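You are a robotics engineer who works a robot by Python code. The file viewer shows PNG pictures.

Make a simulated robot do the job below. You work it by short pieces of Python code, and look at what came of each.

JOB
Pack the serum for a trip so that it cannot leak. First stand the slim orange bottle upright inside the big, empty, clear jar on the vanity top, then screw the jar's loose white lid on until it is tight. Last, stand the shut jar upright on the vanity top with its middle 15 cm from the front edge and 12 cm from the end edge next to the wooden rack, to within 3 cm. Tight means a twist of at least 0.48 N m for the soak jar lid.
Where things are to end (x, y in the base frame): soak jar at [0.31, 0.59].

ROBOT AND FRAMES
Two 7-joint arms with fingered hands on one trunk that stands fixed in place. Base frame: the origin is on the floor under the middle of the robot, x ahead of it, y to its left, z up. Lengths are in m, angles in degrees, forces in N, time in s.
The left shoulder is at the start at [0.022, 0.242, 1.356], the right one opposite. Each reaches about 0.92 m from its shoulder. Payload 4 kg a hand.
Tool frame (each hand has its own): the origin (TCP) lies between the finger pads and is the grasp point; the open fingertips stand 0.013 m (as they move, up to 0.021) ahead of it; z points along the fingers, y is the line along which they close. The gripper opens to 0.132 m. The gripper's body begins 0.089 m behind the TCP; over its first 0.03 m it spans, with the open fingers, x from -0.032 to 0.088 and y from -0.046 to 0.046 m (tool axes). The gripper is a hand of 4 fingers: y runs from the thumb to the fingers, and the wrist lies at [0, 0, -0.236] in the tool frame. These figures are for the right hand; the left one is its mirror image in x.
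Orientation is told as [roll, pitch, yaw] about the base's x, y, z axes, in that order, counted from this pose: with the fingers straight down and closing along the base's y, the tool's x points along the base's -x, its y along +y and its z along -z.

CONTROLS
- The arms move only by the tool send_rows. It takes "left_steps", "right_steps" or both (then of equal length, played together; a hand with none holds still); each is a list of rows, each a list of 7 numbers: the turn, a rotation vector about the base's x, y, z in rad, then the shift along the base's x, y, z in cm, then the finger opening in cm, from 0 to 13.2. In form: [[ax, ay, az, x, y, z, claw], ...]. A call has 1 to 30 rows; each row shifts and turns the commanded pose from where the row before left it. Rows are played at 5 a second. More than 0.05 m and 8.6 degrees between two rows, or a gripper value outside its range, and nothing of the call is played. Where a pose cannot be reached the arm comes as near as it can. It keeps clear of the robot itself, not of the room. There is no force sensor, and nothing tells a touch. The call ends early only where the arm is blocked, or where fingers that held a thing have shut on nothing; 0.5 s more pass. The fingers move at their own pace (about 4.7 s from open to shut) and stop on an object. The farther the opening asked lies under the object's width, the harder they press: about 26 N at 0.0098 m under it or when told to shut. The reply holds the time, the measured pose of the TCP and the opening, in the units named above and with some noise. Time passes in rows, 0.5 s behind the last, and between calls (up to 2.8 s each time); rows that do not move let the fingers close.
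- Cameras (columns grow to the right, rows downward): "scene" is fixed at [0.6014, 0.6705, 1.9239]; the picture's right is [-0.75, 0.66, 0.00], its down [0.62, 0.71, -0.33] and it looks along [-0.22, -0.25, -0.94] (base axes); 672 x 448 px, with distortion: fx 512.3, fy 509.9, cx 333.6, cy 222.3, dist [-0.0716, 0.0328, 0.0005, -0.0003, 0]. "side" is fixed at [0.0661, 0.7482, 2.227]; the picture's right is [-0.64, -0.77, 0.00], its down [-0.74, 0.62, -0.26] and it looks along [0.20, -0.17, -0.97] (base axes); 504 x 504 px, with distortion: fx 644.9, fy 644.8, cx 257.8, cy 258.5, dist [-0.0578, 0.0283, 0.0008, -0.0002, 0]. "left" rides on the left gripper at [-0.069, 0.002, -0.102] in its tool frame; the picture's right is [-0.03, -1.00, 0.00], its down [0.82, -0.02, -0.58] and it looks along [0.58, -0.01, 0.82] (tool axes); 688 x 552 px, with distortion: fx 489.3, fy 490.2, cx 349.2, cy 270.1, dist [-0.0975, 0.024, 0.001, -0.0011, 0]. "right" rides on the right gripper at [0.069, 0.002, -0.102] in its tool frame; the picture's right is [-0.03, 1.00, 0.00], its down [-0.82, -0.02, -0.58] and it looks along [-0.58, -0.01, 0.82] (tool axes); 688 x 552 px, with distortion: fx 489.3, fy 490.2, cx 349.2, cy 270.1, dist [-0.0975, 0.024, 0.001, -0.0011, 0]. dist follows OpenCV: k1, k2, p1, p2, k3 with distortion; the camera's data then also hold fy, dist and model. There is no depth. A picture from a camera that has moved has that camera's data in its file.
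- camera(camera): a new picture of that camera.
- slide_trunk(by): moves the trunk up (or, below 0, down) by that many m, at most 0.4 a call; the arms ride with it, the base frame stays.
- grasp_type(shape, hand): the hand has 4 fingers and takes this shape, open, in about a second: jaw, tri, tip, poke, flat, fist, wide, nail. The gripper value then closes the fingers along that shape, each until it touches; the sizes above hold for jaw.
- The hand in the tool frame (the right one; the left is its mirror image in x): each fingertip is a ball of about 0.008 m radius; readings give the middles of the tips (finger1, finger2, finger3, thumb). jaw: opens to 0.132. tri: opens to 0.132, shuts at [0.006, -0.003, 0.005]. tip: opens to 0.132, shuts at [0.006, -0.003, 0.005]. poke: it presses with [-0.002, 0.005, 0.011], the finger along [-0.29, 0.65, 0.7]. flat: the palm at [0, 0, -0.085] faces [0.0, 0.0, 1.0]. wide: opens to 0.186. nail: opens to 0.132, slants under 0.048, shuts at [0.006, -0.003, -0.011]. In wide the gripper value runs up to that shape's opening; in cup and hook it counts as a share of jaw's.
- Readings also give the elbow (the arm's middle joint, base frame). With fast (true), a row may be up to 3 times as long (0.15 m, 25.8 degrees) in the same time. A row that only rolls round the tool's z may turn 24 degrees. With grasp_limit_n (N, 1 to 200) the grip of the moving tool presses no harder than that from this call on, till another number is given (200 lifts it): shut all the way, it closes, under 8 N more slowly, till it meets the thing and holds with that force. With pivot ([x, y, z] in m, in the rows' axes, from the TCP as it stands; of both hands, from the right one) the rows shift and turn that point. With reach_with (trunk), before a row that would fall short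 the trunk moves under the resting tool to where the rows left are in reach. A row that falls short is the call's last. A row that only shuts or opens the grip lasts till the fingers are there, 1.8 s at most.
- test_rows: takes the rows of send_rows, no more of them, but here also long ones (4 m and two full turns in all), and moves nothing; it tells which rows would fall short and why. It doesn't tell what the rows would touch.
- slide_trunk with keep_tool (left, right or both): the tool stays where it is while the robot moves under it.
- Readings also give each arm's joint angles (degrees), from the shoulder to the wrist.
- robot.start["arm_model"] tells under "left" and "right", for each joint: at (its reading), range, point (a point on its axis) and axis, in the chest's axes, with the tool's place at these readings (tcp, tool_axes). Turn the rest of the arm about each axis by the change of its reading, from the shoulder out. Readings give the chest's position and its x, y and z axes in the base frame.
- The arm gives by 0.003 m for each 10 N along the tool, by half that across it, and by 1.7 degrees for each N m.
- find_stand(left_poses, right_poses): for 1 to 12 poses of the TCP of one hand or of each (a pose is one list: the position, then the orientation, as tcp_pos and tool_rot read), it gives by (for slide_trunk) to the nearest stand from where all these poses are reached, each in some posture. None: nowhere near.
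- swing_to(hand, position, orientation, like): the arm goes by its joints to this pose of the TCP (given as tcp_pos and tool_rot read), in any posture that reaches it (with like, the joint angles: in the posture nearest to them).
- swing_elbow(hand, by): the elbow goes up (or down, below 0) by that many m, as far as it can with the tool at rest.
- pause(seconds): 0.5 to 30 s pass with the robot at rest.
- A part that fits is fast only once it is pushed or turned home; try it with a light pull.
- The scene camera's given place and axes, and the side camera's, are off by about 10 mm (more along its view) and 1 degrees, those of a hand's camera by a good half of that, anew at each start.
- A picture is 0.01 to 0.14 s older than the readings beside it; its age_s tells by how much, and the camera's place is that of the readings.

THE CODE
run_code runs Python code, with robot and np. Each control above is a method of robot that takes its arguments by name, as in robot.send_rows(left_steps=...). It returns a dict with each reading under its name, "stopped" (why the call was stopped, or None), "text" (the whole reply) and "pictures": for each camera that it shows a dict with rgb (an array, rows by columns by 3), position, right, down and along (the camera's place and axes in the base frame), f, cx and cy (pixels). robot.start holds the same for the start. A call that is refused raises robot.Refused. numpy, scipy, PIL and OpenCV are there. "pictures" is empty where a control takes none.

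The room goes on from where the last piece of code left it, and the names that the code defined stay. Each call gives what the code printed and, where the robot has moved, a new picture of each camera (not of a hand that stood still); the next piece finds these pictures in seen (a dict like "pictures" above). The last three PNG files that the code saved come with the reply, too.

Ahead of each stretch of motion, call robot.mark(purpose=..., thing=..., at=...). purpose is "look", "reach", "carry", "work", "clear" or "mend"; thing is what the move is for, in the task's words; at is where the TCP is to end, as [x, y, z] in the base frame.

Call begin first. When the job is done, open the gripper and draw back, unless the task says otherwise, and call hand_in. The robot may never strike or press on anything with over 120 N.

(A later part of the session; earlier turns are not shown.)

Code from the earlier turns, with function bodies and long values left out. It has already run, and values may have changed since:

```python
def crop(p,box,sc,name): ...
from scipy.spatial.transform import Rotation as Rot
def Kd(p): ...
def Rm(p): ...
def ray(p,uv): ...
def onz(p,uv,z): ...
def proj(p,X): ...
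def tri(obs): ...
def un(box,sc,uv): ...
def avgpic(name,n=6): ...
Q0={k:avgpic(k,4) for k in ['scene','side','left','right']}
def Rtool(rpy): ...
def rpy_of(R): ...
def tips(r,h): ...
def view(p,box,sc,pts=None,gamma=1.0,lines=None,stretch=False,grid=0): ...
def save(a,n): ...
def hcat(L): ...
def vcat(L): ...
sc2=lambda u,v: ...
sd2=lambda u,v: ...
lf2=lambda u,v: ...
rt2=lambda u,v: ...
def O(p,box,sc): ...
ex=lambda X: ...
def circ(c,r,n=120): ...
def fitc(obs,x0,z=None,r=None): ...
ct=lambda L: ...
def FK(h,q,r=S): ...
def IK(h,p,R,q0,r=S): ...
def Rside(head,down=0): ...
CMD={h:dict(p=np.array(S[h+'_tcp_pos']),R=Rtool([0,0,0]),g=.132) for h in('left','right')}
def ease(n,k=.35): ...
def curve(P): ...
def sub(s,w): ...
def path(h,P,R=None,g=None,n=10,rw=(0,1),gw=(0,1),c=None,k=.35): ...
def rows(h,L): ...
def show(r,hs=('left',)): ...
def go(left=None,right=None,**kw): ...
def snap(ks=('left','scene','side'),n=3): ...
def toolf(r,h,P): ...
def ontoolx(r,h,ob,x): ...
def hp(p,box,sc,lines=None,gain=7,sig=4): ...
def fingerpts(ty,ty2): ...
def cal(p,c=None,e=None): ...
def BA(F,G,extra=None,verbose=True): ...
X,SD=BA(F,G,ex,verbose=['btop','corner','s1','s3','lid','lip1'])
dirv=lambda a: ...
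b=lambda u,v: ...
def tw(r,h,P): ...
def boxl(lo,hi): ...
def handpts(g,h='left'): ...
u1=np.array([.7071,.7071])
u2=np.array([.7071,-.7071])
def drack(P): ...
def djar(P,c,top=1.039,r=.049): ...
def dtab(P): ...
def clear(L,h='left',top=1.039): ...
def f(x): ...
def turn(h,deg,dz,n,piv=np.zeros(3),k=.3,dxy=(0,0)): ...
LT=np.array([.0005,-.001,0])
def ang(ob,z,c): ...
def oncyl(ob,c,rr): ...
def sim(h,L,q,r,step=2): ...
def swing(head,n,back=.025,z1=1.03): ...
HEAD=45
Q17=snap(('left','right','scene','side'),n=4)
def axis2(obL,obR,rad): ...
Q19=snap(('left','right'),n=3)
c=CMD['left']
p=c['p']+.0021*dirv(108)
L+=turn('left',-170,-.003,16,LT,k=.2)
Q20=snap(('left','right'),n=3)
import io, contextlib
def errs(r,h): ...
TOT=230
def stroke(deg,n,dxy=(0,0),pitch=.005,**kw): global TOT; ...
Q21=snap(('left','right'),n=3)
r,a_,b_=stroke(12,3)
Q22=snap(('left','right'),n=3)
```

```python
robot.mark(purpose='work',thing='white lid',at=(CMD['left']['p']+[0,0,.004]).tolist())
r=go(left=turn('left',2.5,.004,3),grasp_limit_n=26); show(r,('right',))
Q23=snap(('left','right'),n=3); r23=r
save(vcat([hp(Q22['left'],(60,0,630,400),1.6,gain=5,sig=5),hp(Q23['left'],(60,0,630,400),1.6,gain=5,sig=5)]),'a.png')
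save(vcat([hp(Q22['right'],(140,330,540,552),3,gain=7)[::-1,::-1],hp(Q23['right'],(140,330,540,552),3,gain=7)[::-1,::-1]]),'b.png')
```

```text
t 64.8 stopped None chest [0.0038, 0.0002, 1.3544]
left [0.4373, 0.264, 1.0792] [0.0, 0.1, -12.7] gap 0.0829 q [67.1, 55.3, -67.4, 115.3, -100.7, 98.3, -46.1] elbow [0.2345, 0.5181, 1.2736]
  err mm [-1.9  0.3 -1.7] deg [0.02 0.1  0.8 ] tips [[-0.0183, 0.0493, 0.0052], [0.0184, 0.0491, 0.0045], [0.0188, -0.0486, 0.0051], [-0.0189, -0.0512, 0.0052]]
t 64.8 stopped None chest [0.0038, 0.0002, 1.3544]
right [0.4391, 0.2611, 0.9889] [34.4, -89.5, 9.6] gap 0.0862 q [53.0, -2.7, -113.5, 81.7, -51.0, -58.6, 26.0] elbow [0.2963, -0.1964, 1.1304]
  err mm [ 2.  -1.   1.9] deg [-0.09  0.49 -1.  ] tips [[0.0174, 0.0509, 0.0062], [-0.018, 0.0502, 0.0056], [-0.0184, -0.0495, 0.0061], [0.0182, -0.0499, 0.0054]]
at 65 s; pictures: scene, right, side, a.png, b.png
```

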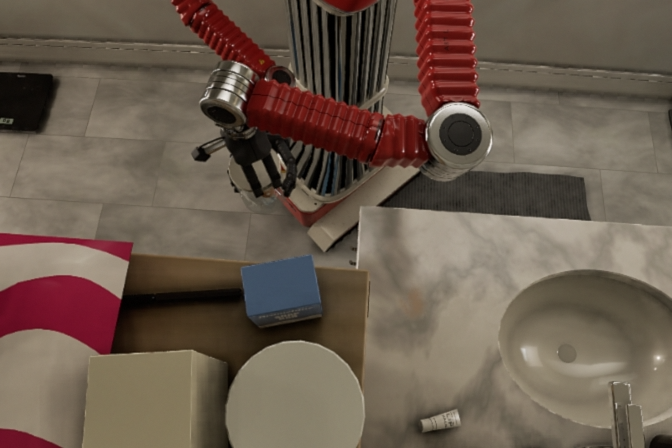

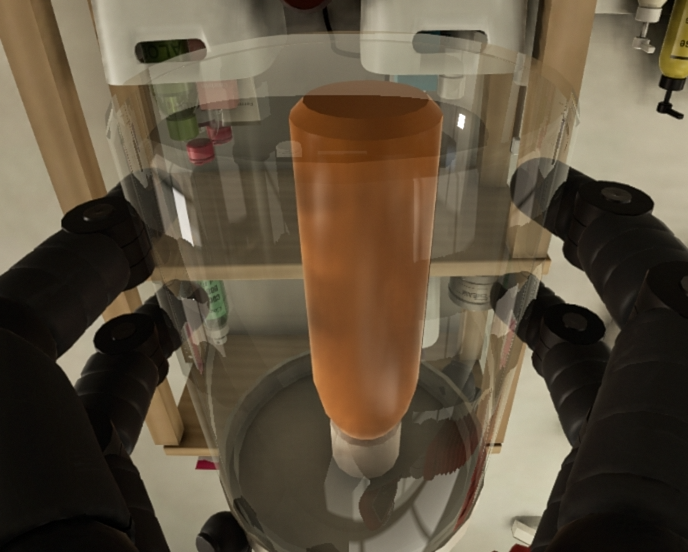

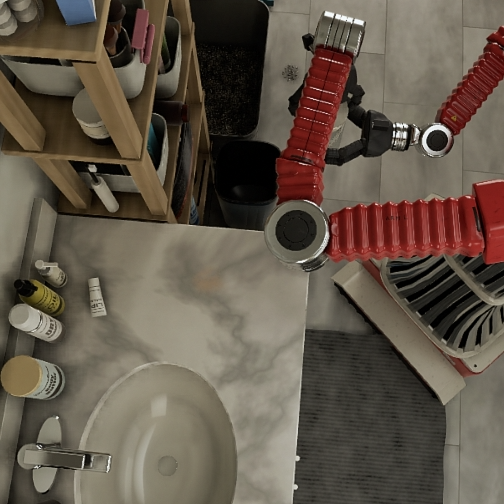

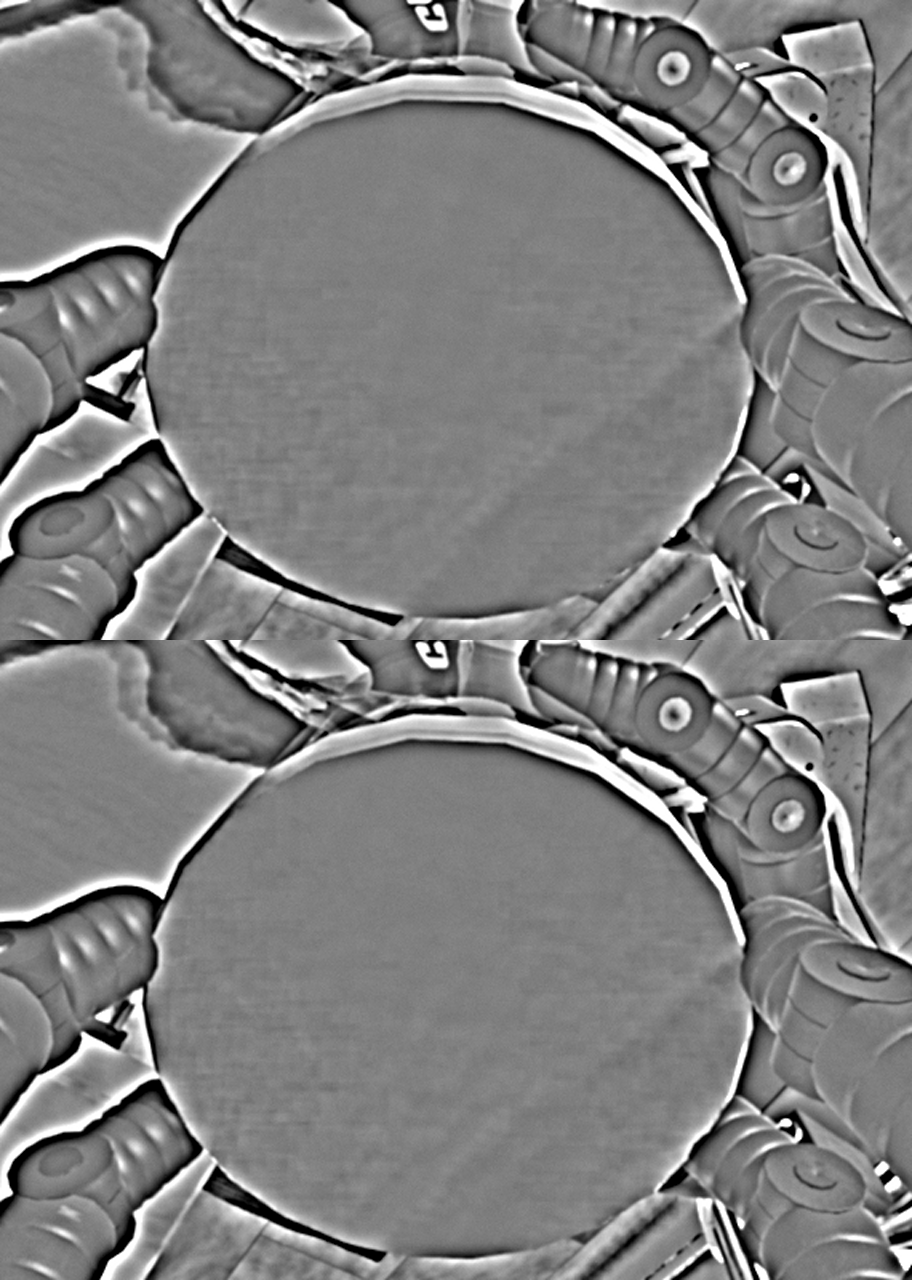

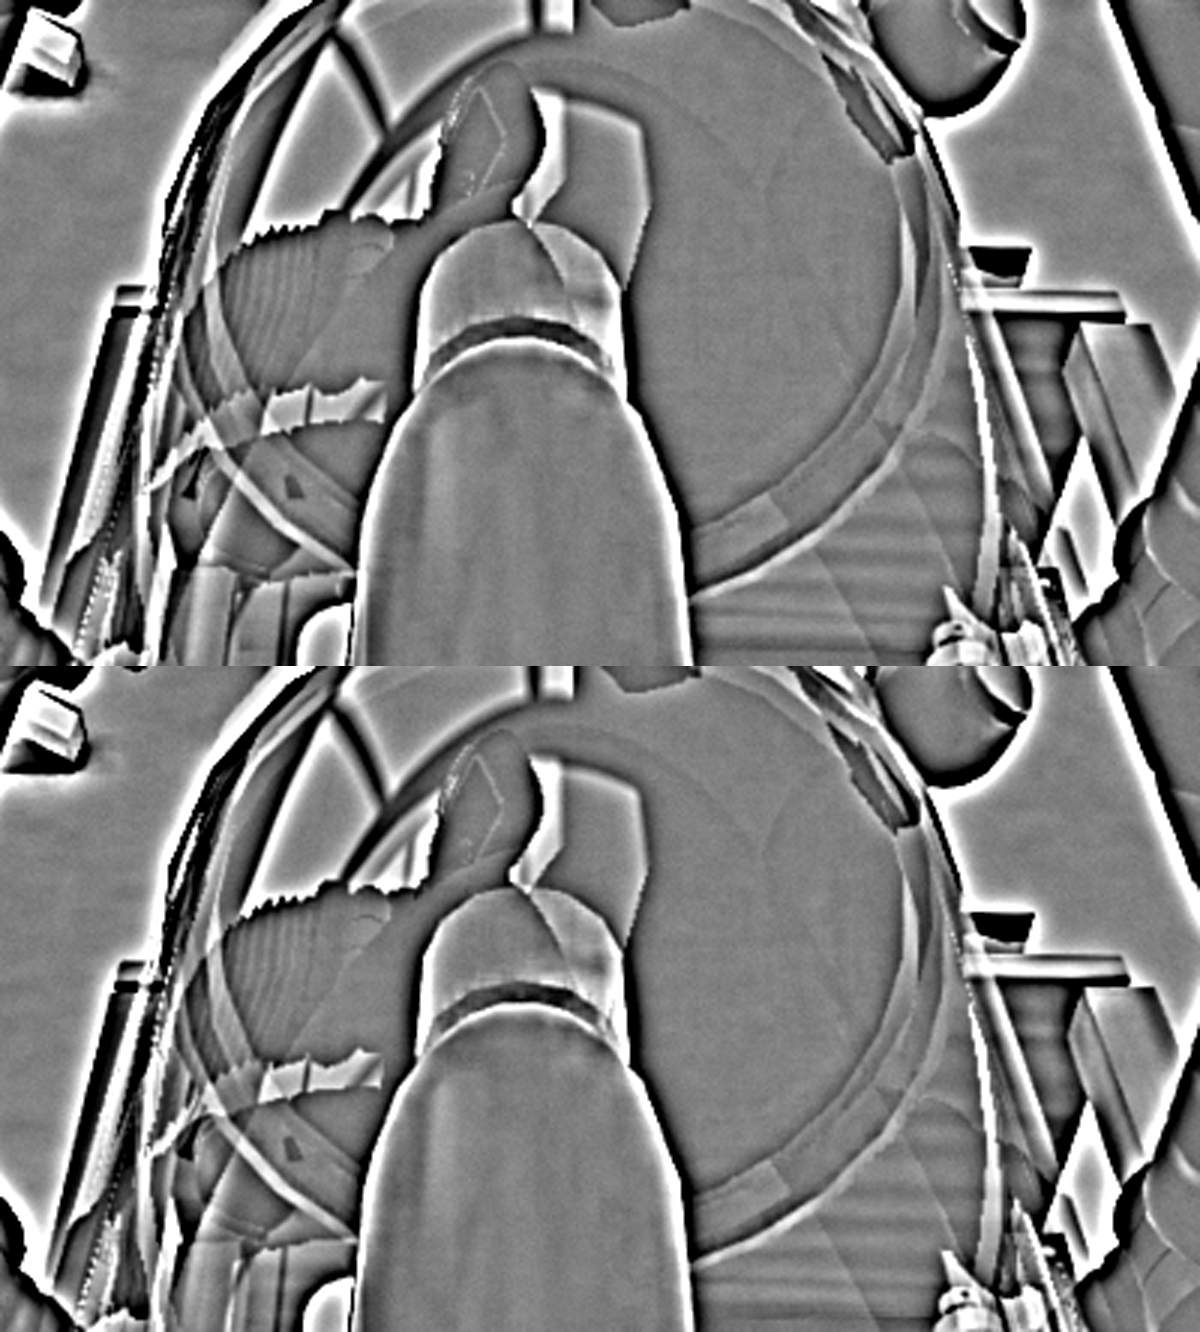

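```python
c=CMD['right']; pb=c['p']-.109*dirv(HEAD)
robot.mark(purpose='clear',thing='soak jar',at=pb.tolist())
L=[dict(c,g=g) for g in(.082,.086,.090,.095,.100,.105,.110)]
L+=path('right',[pb],g=.125,n=8,c=L[-1],gw=(0,.4))
r=go(right=L); show(r,('left',))
Q24=snap(('left','right'),n=5); r24=r
save(vcat([view(Q17['right'],(220,200,480,360),4.5,gamma=.6)[::-1,::-1],view(Q24['right'],(220,200,480,360),4.5,gamma=.6)[::-1,::-1]]),'a.png')
save(vcat([hp(Q17['right'],(220,200,480,360),4.5,gain=8)[::-1,::-1],hp(Q24['right'],(220,200,480,360),4.5,gain=8)[::-1,::-1]]),'b.png')
save(hcat([view(Q23['left'],(0,0,688,552),1),view(Q24['left'],(0,0,688,552),1)]),'c.png')
```

```text
t 69.3 stopped None chest [0.0035, 0.0008, 1.3551]
right [0.3597, 0.1873, 0.99] [28.9, -89.8, 16.0] gap 0.1247 q [51.1, 8.2, -119.4, 100.8, -56.1, -68.5, 20.9] elbow [0.2877, -0.2642, 1.123]
  err mm [-0.3  2.3  3. ] deg [-0.06  0.19 -0.1 ] tips [[0.0181, 0.0704, 0.0049], [-0.0181, 0.0706, 0.0045], [-0.0184, -0.0702, 0.0057], [0.0185, -0.0712, 0.0051]]
t 69.3 stopped None chest [0.0035, 0.0008, 1.3551]
left [0.4378, 0.264, 1.0792] [0.3, -0.1, -13.4] gap 0.0829 q [67.0, 55.2, -67.5, 115.2, -101.0, 98.2, -46.9] elbow [0.2341, 0.5186, 1.28]
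  err mm [-1.4  0.3 -1.7] deg [ 0.27 -0.17  0.1 ] tips [[-0.0186, 0.0506, 0.005], [0.0184, 0.0491, 0.0045], [0.0177, -0.0478, 0.0041], [-0.0181, -0.0509, 0.0058]]
at 69 s; pictures: scene, right, side, a.png, b.png, c.png
```

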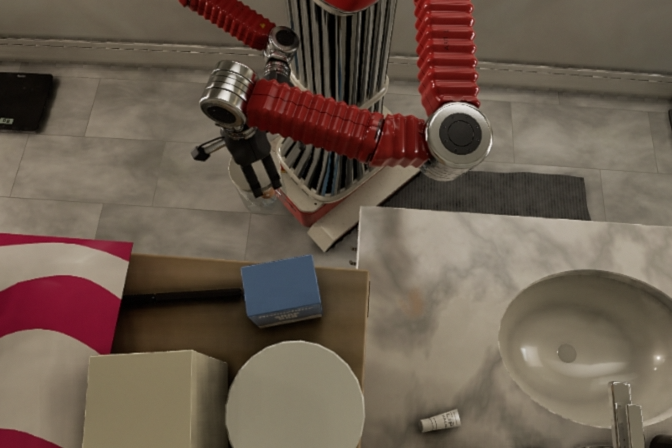

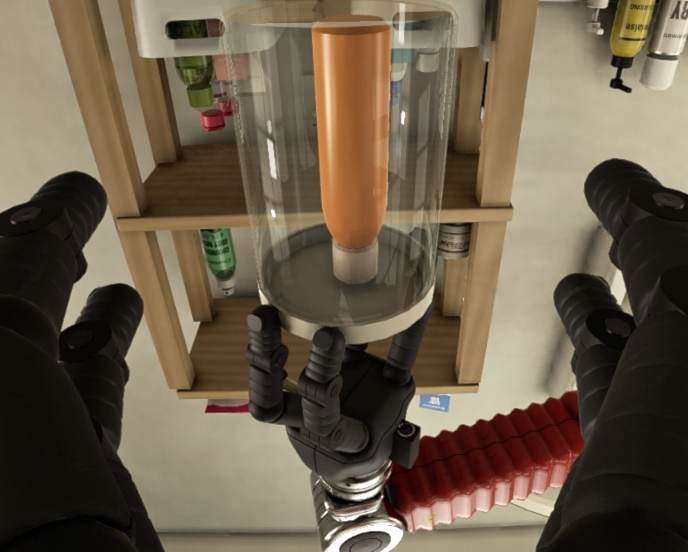

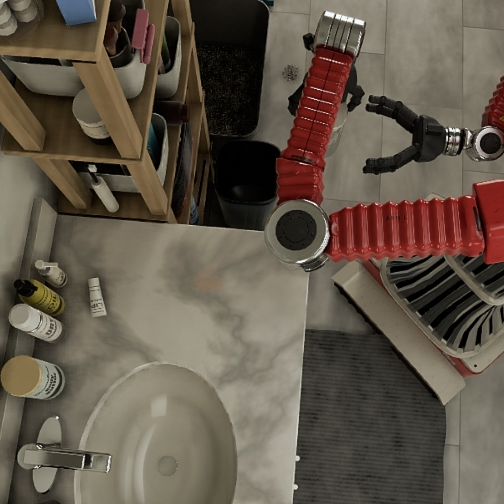

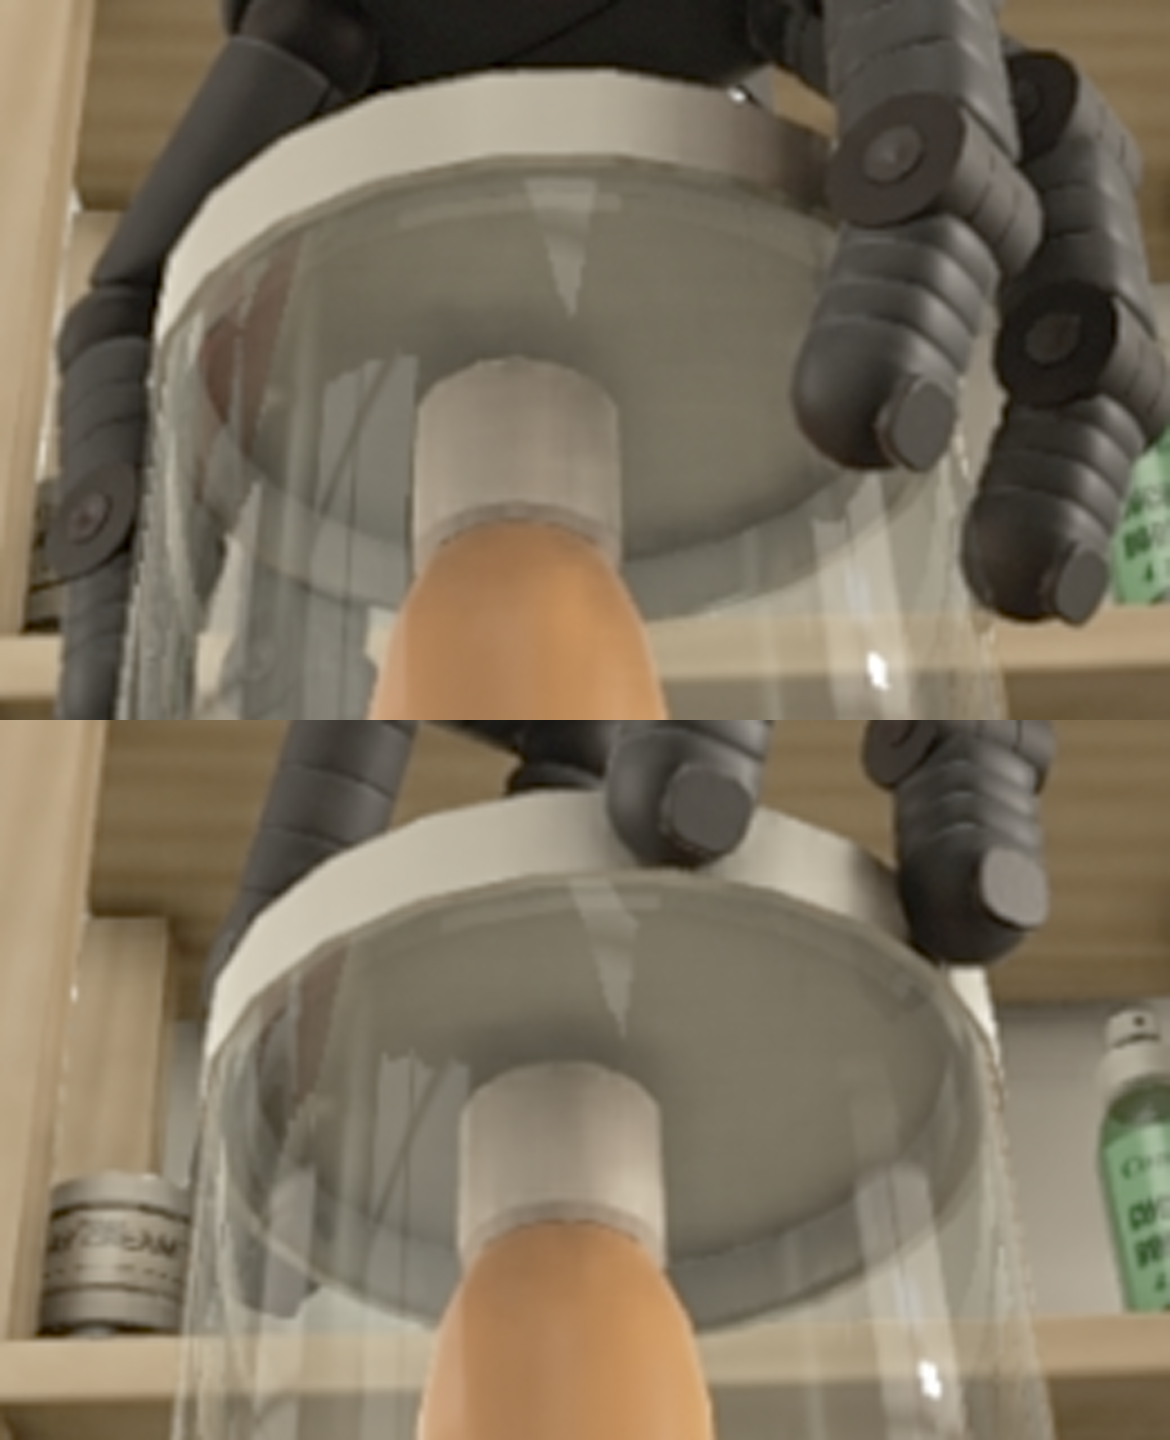

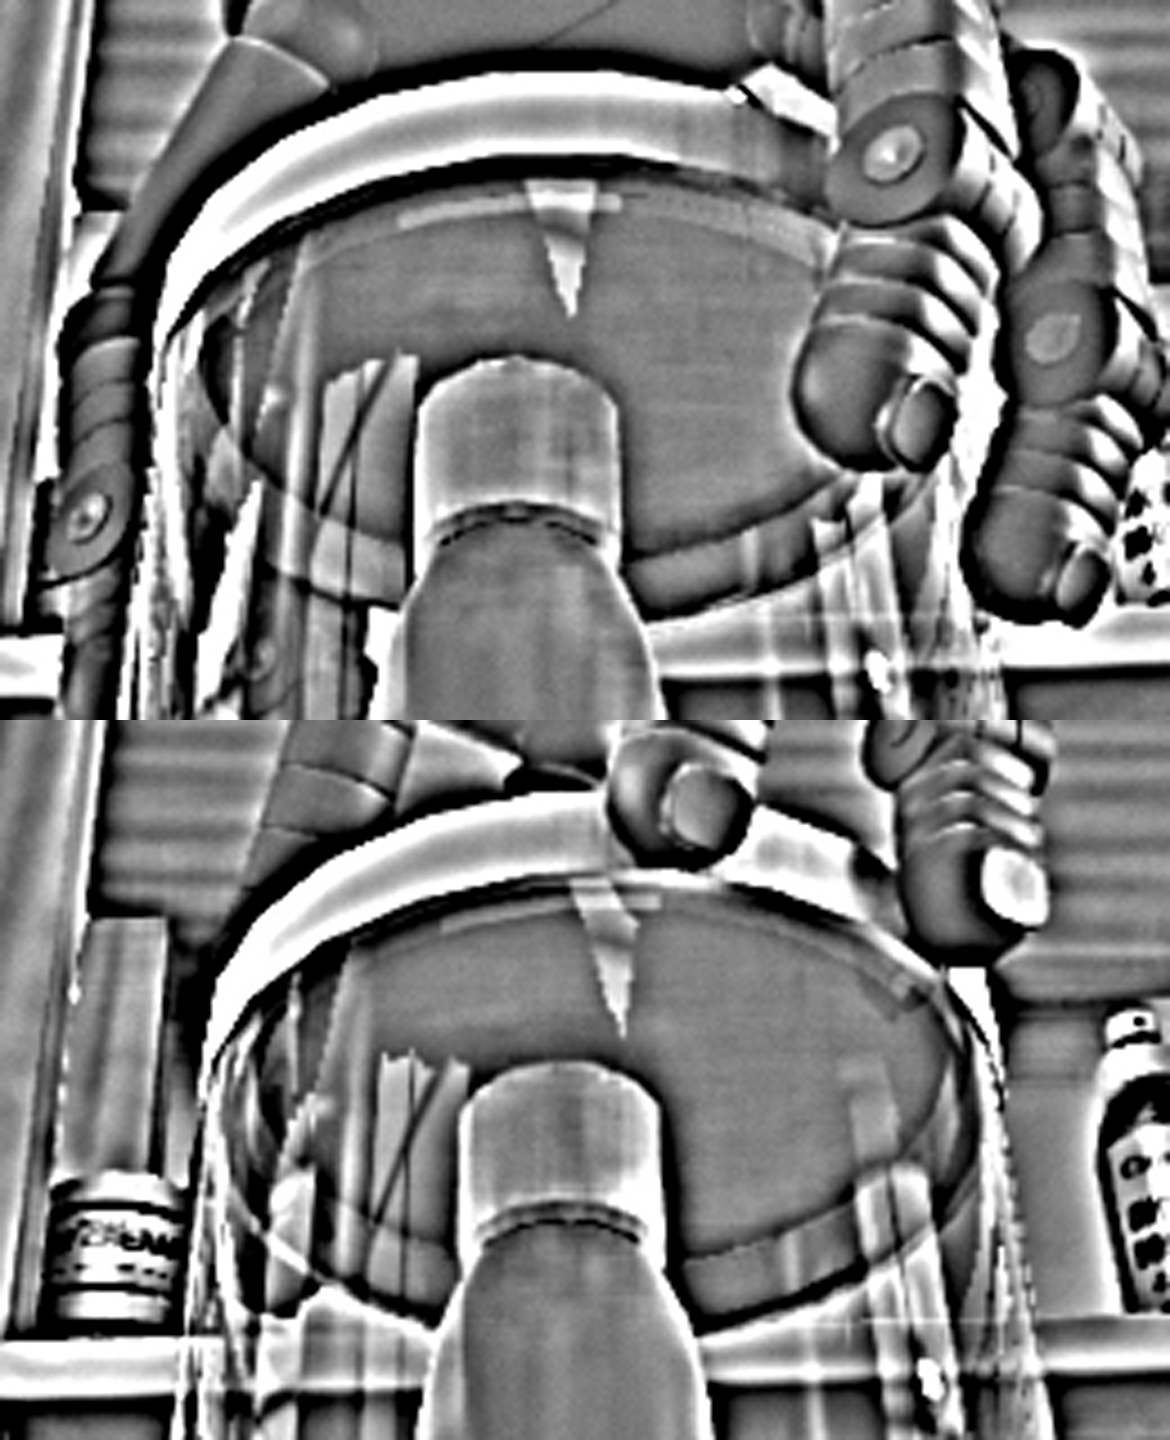

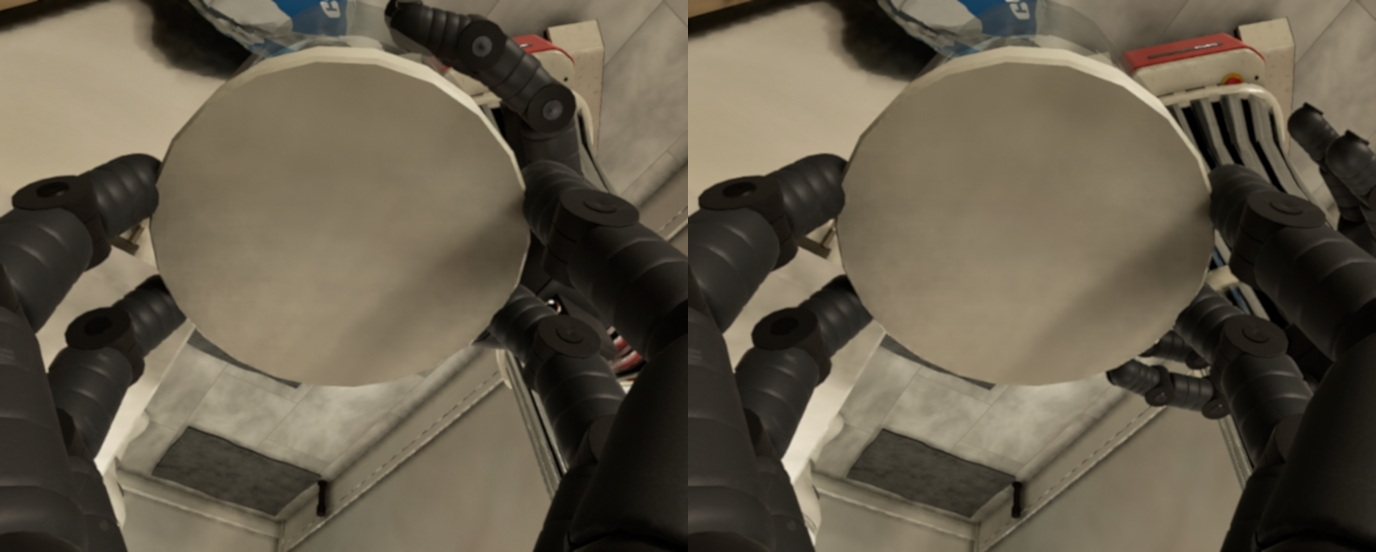

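```python
v24=O(Q24['right'],(0,0),1)
print(axis2(v24(222,30),v24(457,30),.0481),axis2(v24(254,260),v24(436,260),.0481))
TG=np.array([.310,.593]); c=CMD['left']; pe=np.r_[TG+[.0012,.0005],1.043]; zc=c['p'][2]
L=path('left',[np.r_[.385,.42,zc+.003],np.r_[pe[:2]+[.012,-.04],zc+.002],np.r_[pe[:2],zc-.002],pe],Rtool([0,0,30]),n=28,rw=(0,.85),k=.45)
print(robot.test_rows(left_steps=rows('left',L))['text']); print(np.array([d['p'] for d in L[-10:]]).round(4))
sim('left',L,np.array(r['left_joint angles']),r,7)
print(min((drack(d['p']+handpts(d['g'])[0]@d['R'].T)-handpts(d['g'])[1]).min() for d in L))
robot.mark(purpose='carry',thing='soak jar',at=[.31,.593,1.044])
r=go(left=L)
Q25=snap(('left','right','scene','side'),n=4); r25=r
save(view(cal(Q25['right']),(488,0,688,200),4,gamma=.6)[::-1,::-1].copy(),'a.png')
save(hcat([view(cal(Q25['scene']),(380,210,490,330),6,gamma=.7,lines=[circ(np.r_[TG,.906],.048,50)]),view(cal(Q25['left']),(150,0,540,400),1.8,gamma=.8,lines=[circ(np.r_[TG,.906],.048,80)])]),'b.png')
```

```text
[0.4408 0.2644] [0.4398 0.2617]
every row is in reach
left fingertips at the last pose, as now bent (base frame): [[0.3, 0.645, 1.039], [0.269, 0.627, 1.039], [0.318, 0.543, 1.039], [0.351, 0.558, 1.039]]
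[[0.3292 0.5424 1.0825]
 [0.3222 0.5595 1.0818]
 [0.3168 0.5749 1.0807]
 [0.3134 0.5862 1.0739]
 [0.3119 0.5911 1.0638]
 [0.3114 0.5928 1.0552]
 [0.3112 0.5933 1.049 ]
 [0.3112 0.5935 1.0452]
 [0.3112 0.5935 1.0434]
 [0.3112 0.5935 1.043 ]]
6 [ 65.5  62.5 -66.2 117.1 -99.5  96.2 -47.5] 0.0 [0.198 0.544 1.288]
13 [ 61.   84.6 -65.  117.7 -94.4  87.3 -44.3] 0.0 [0.082 0.593 1.337]
20 [ 58.5 100.7 -69.5 109.1 -88.2  77.8 -50.7] 0.0 [-0.003  0.596  1.385]
27 [ 56.3 100.2 -73.8 105.7 -89.1  71.6 -53.8] 0.0 [-0.     0.596  1.382]
0.10907102786101425
t 75.4 stopped None chest [0.0034, -0.0005, 1.3542]
left [0.3094, 0.5937, 1.0456] [0.0, 0.0, 30.2] gap 0.0826 q [54.9, 100.8, -72.2, 106.0, -88.6, 71.7, -53.9] elbow [-0.0046, 0.5939, 1.3849]
  err mm [-1.8  0.2  2.6] deg [0.  0.  0.2] tips [[-0.0186, 0.0506, 0.005], [0.0184, 0.0491, 0.0045], [0.0177, -0.0478, 0.0041], [-0.0181, -0.0509, 0.0058]]
at 75 s; pictures: scene, right, left, side, a.png, b.png
```

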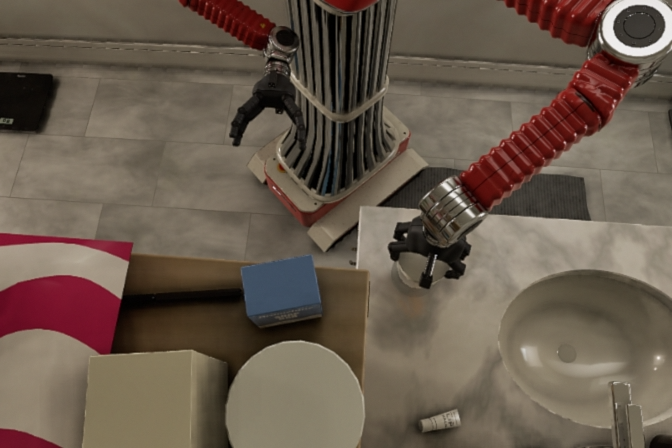

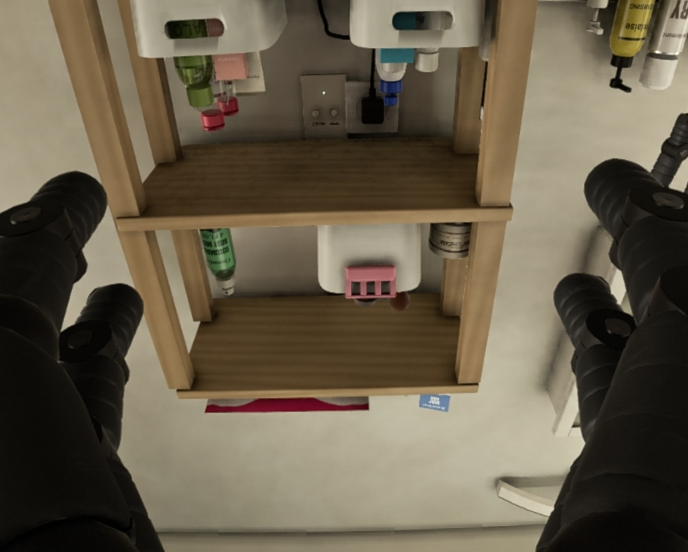

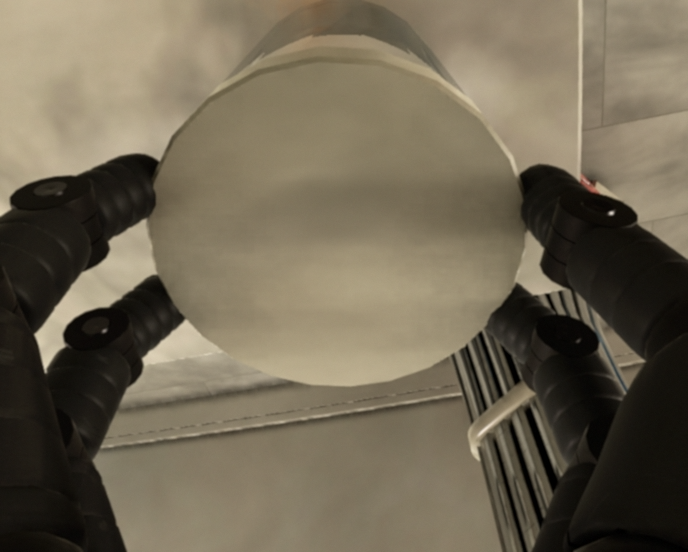

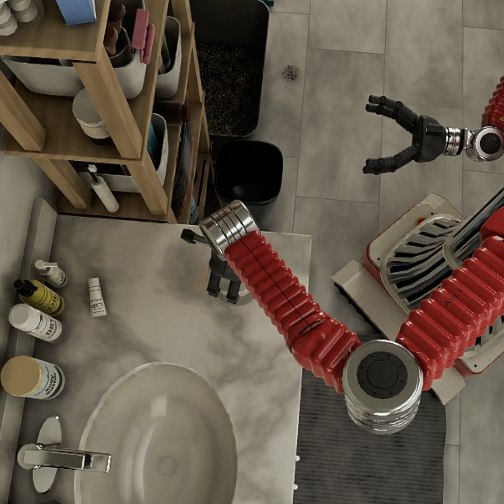

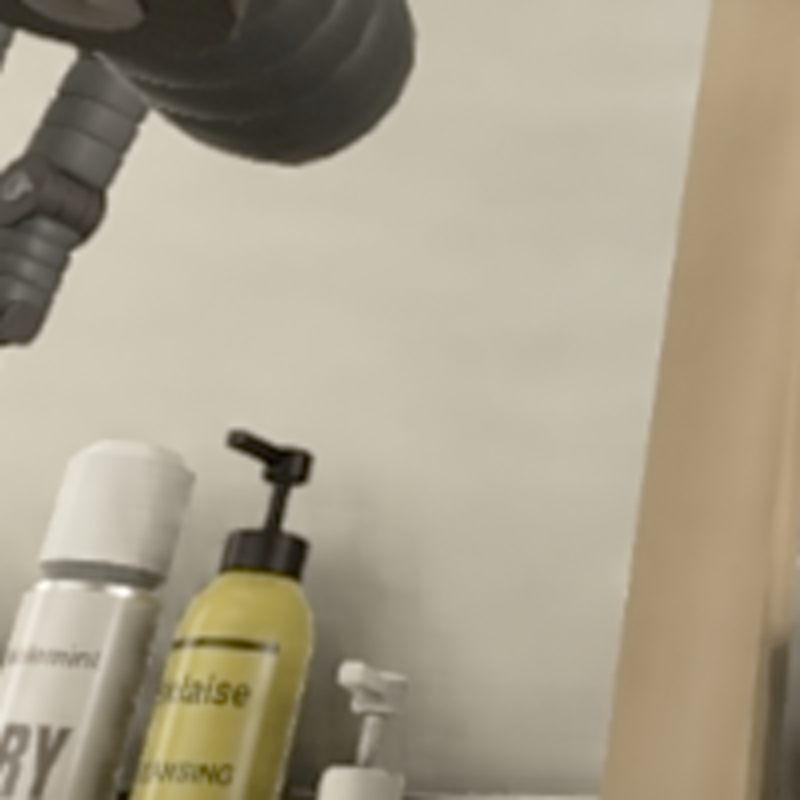

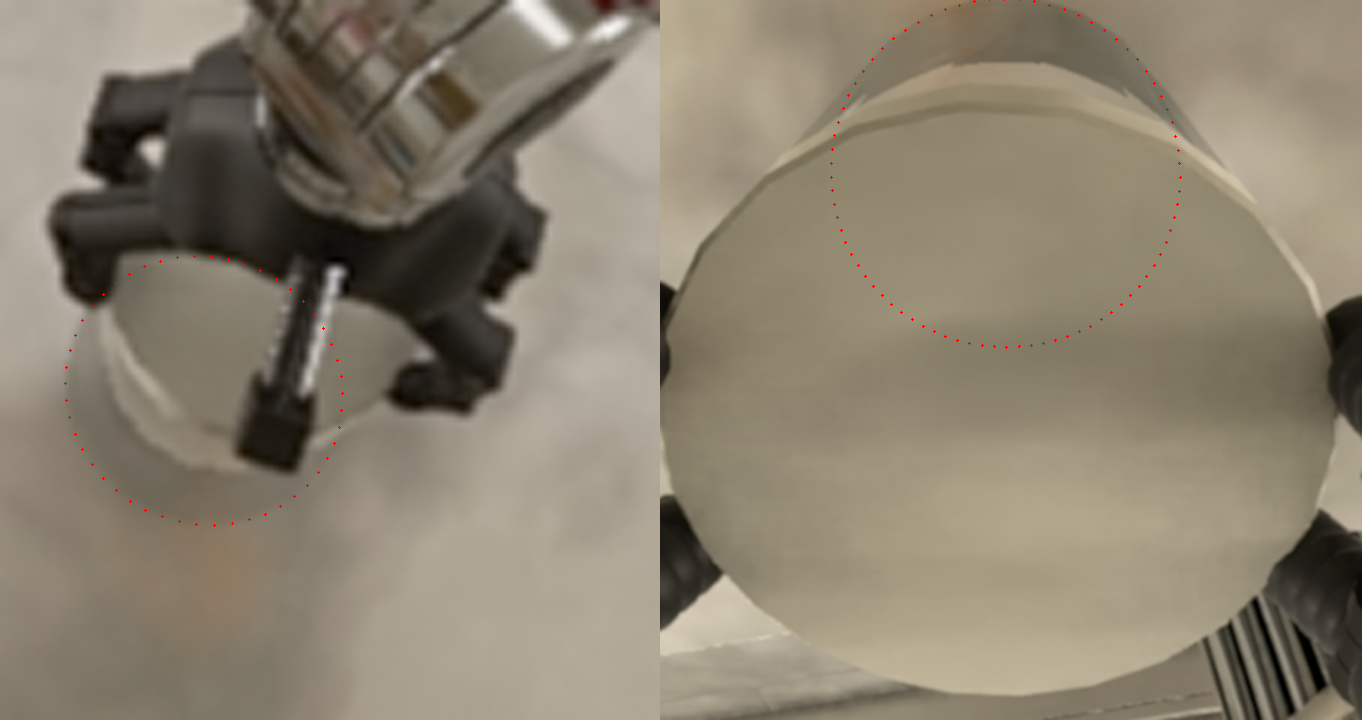

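```python
JAR=TG.copy(); c=CMD['left']; pf=np.r_[(np.r_[TG,0]+.15*dirv(-65))[:2],1.125]
L=[dict(c,g=g,p=c['p']+[0,0,.001]) for g in(.083,.087,.092,.097,.102,.107)]
L+=path('left',[c['p']+[0,0,.085],pf],Rtool([0,0,-15]),g=.12,n=12,c=L[-1],gw=(0,.25),rw=(.15,1))
o=clear(L,top=1.047); print(robot.test_rows(left_steps=rows('left',L))['text'])
assert o[1,6:].min()>=4
robot.mark(purpose='clear',thing='soak jar',at=pf.tolist())
r=go(left=L)
Q26=snap(('left','scene','side'),n=4); r26=r
bp=np.r_[TG,0]+.0072*dirv(97+88-2+43)
save(view(cal(Q26['left']),(300,60,688,460),3,gamma=.8,lines=[circ(np.r_[TG,.906],.048,80),circ(np.r_[TG,1.045],.0485,80)]+[circ(np.r_[bp[:2],z],.016,30) for z in(.912,.94,.97)]),'a.png')
save(vcat([hcat([view(Q0['side'],(0,0,504,504),1.3),view(Q26['side'],(0,0,504,504),1.3)]),hcat([view(Q0['scene'],(0,0,672,448),.975),view(Q26['scene'],(0,0,672,448),.975)])]),'b.png')
save(hcat([view(cal(Q26['scene']),(380,210,490,330),6,gamma=.7,lines=[circ(np.r_[TG,.906],.048,50),circ(np.r_[TG,1.045],.0485,50)]),view(cal(Q26['side']),(175,215,285,335),6,gamma=.7,lines=[circ(np.r_[TG,.906],.048,50),circ(np.r_[TG,1.045],.0485,50)])]),'c.png')
d=TG-X['corner'][:2]; print('from front',d@u1,'from end',-d@u2)
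```

```text
rack [118 118 118 118 118 118 118 117 116 110 106 104 111 126 128 128 129 130] 
jar [-6 -4 -2  1  3  6  6  6 15 29 43 53 59 62 65 70 74 75] 
table [127 127 127 127 127 127 129 138 154 173 187 197 203 206 208 208 208 208]
every row is in reach
left fingertips at the last pose, as now bent (base frame): [[0.402, 0.5, 1.121], [0.367, 0.509, 1.121], [0.342, 0.415, 1.121], [0.376, 0.403, 1.121]]
t 80.3 stopped None chest [0.0035, -0.0006, 1.3542]
left [0.3706, 0.4545, 1.1264] [0.0, 0.0, -15.1] gap 0.1206 q [60.0, 86.1, -56.6, 117.1, -90.5, 93.5, -74.6] elbow [0.0789, 0.5921, 1.3436]
  err mm [-2.8 -2.6  1.4] deg [-0.  -0.  -0.1] tips [[-0.0184, 0.0687, 0.0064], [0.0186, 0.0676, 0.0057], [0.0182, -0.0677, 0.0054], [-0.0171, -0.0676, 0.0043]]
from front 0.1469472283069393 from end 0.11891215230010148
at 80 s; pictures: scene, left, side, a.png, b.png, c.png
```

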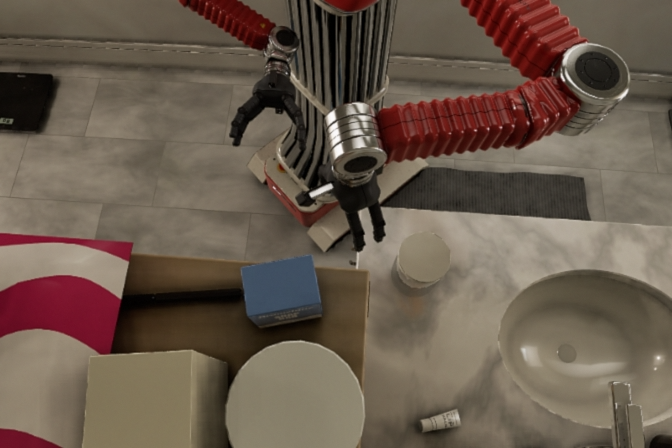

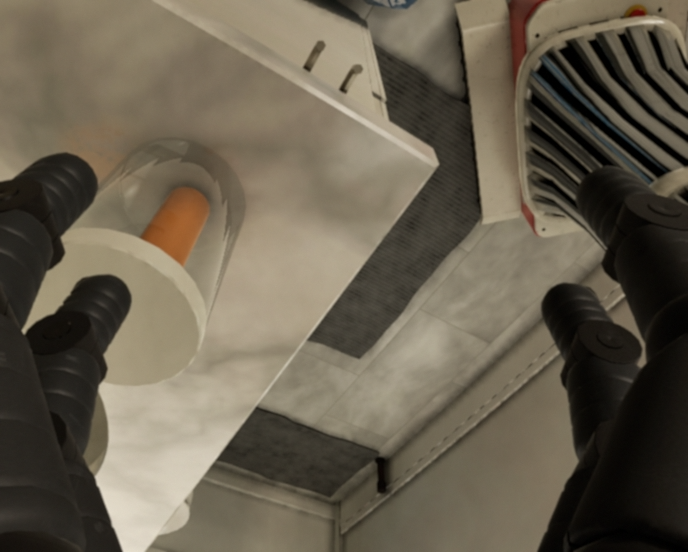

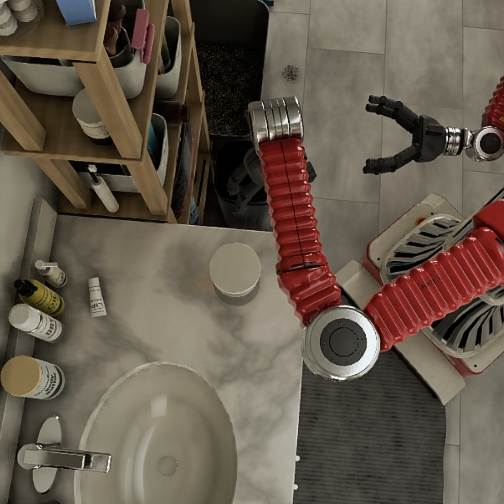

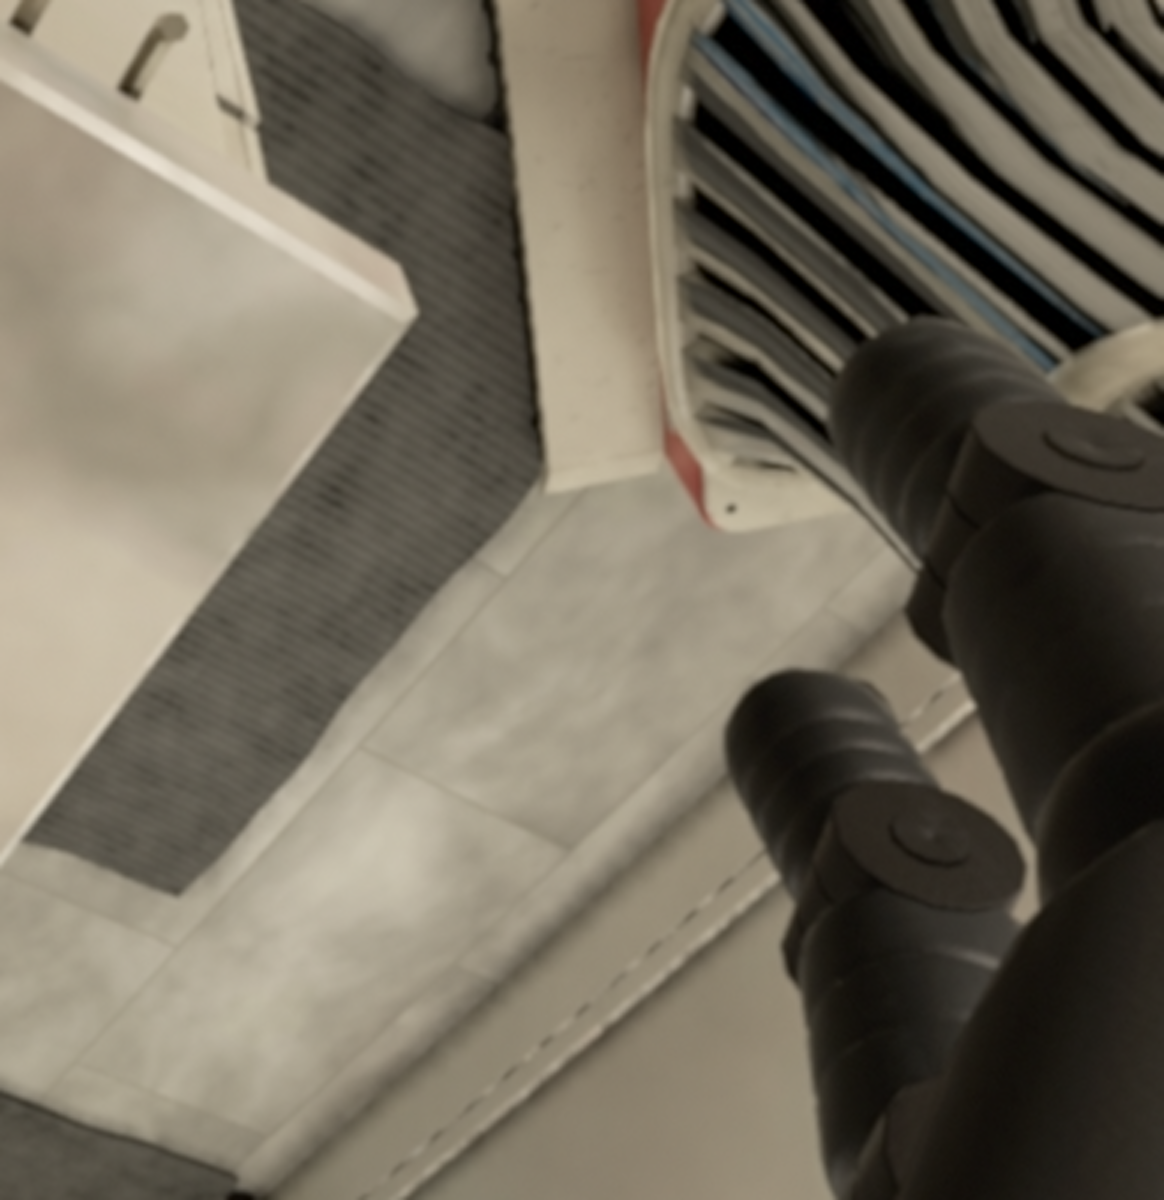

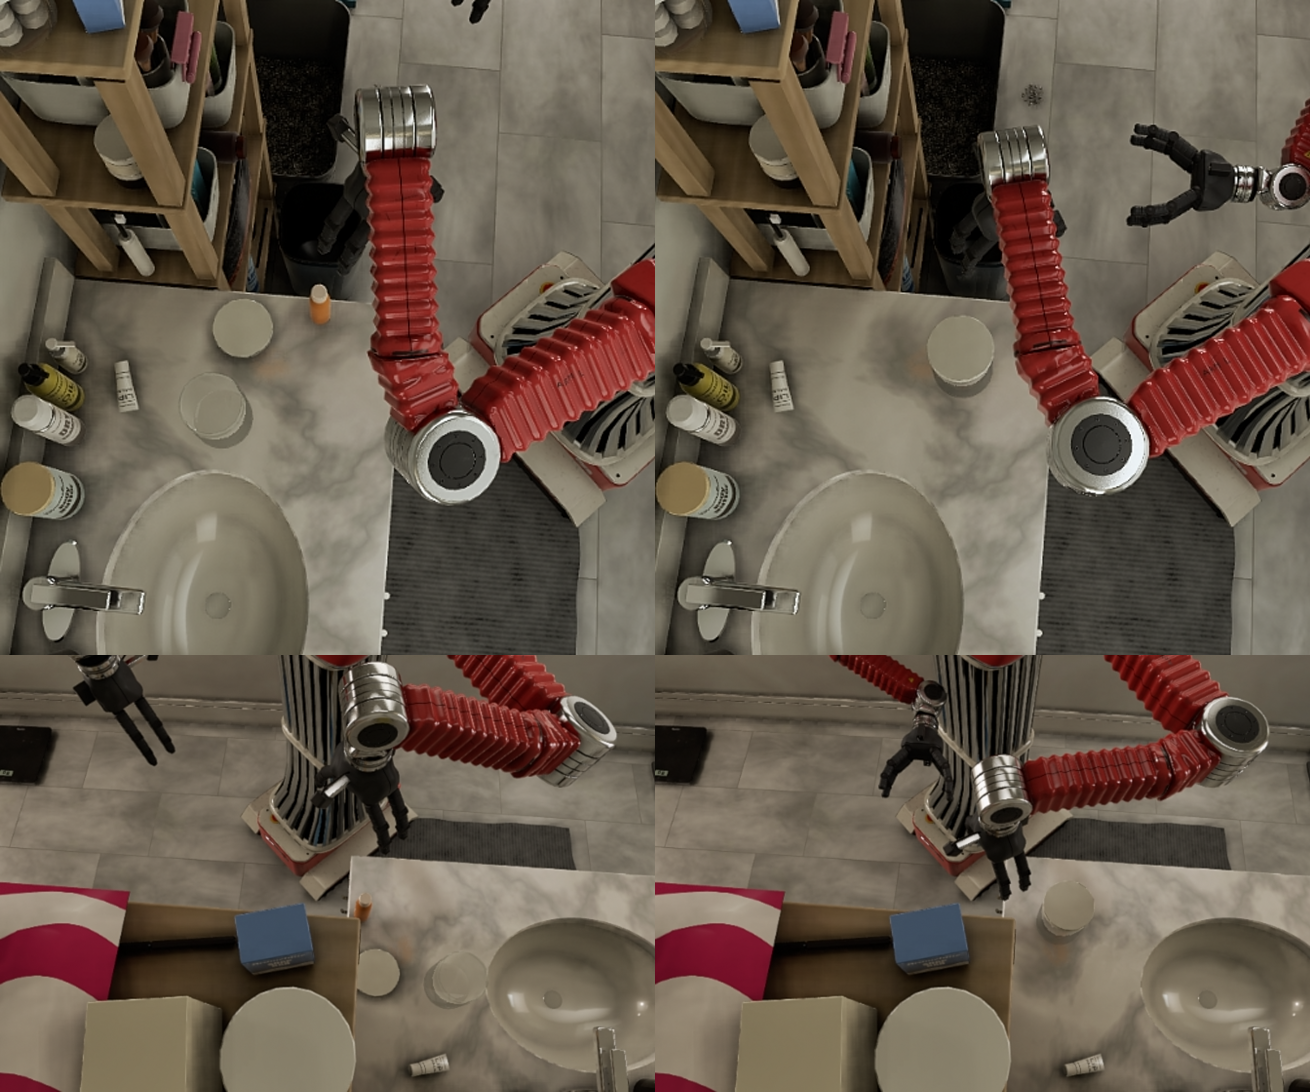

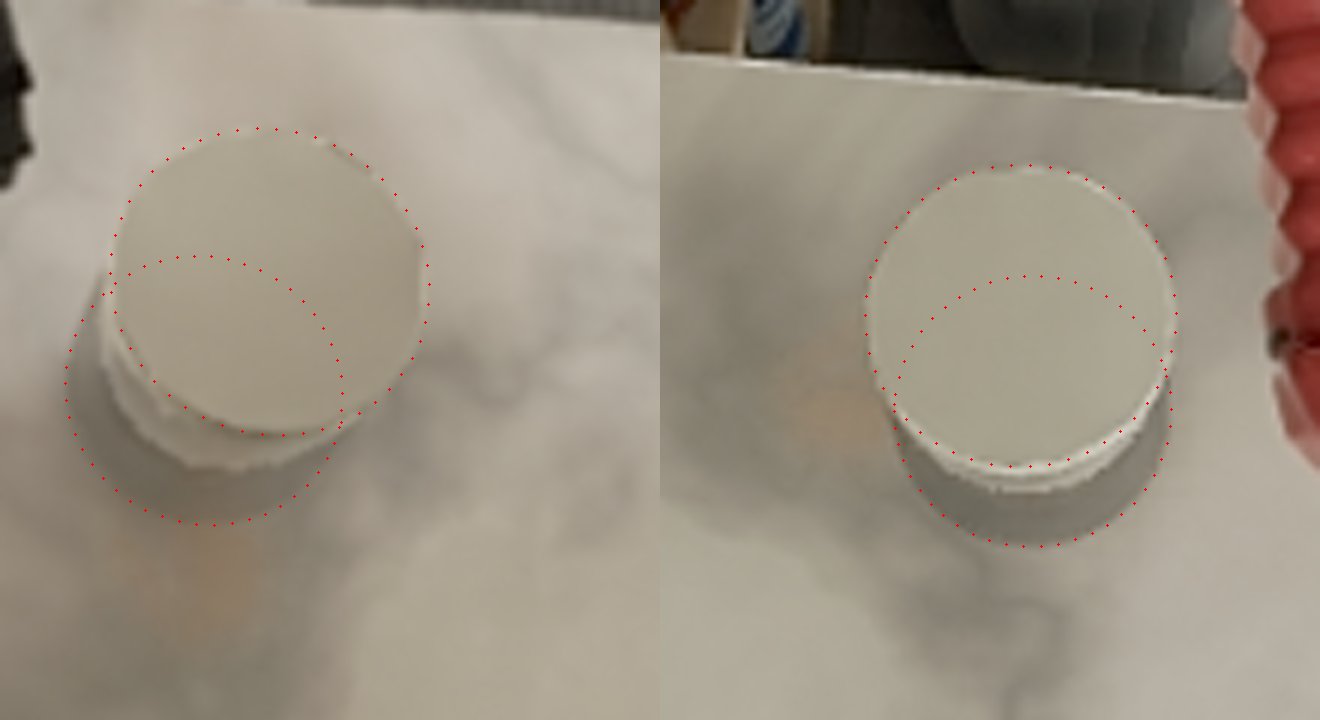

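```python
save(view(cal(Q26['left']),(20,110,300,400),4,gamma=.8,lines=[circ(np.r_[TG,.906],.048,80),circ(np.r_[TG,1.045],.0485,80)]+[circ(np.r_[bp[:2],z],.016,40) for z in(.912,.94,.97)]),'a.png')
```

```text
at 80 s; pictures: a.png
```

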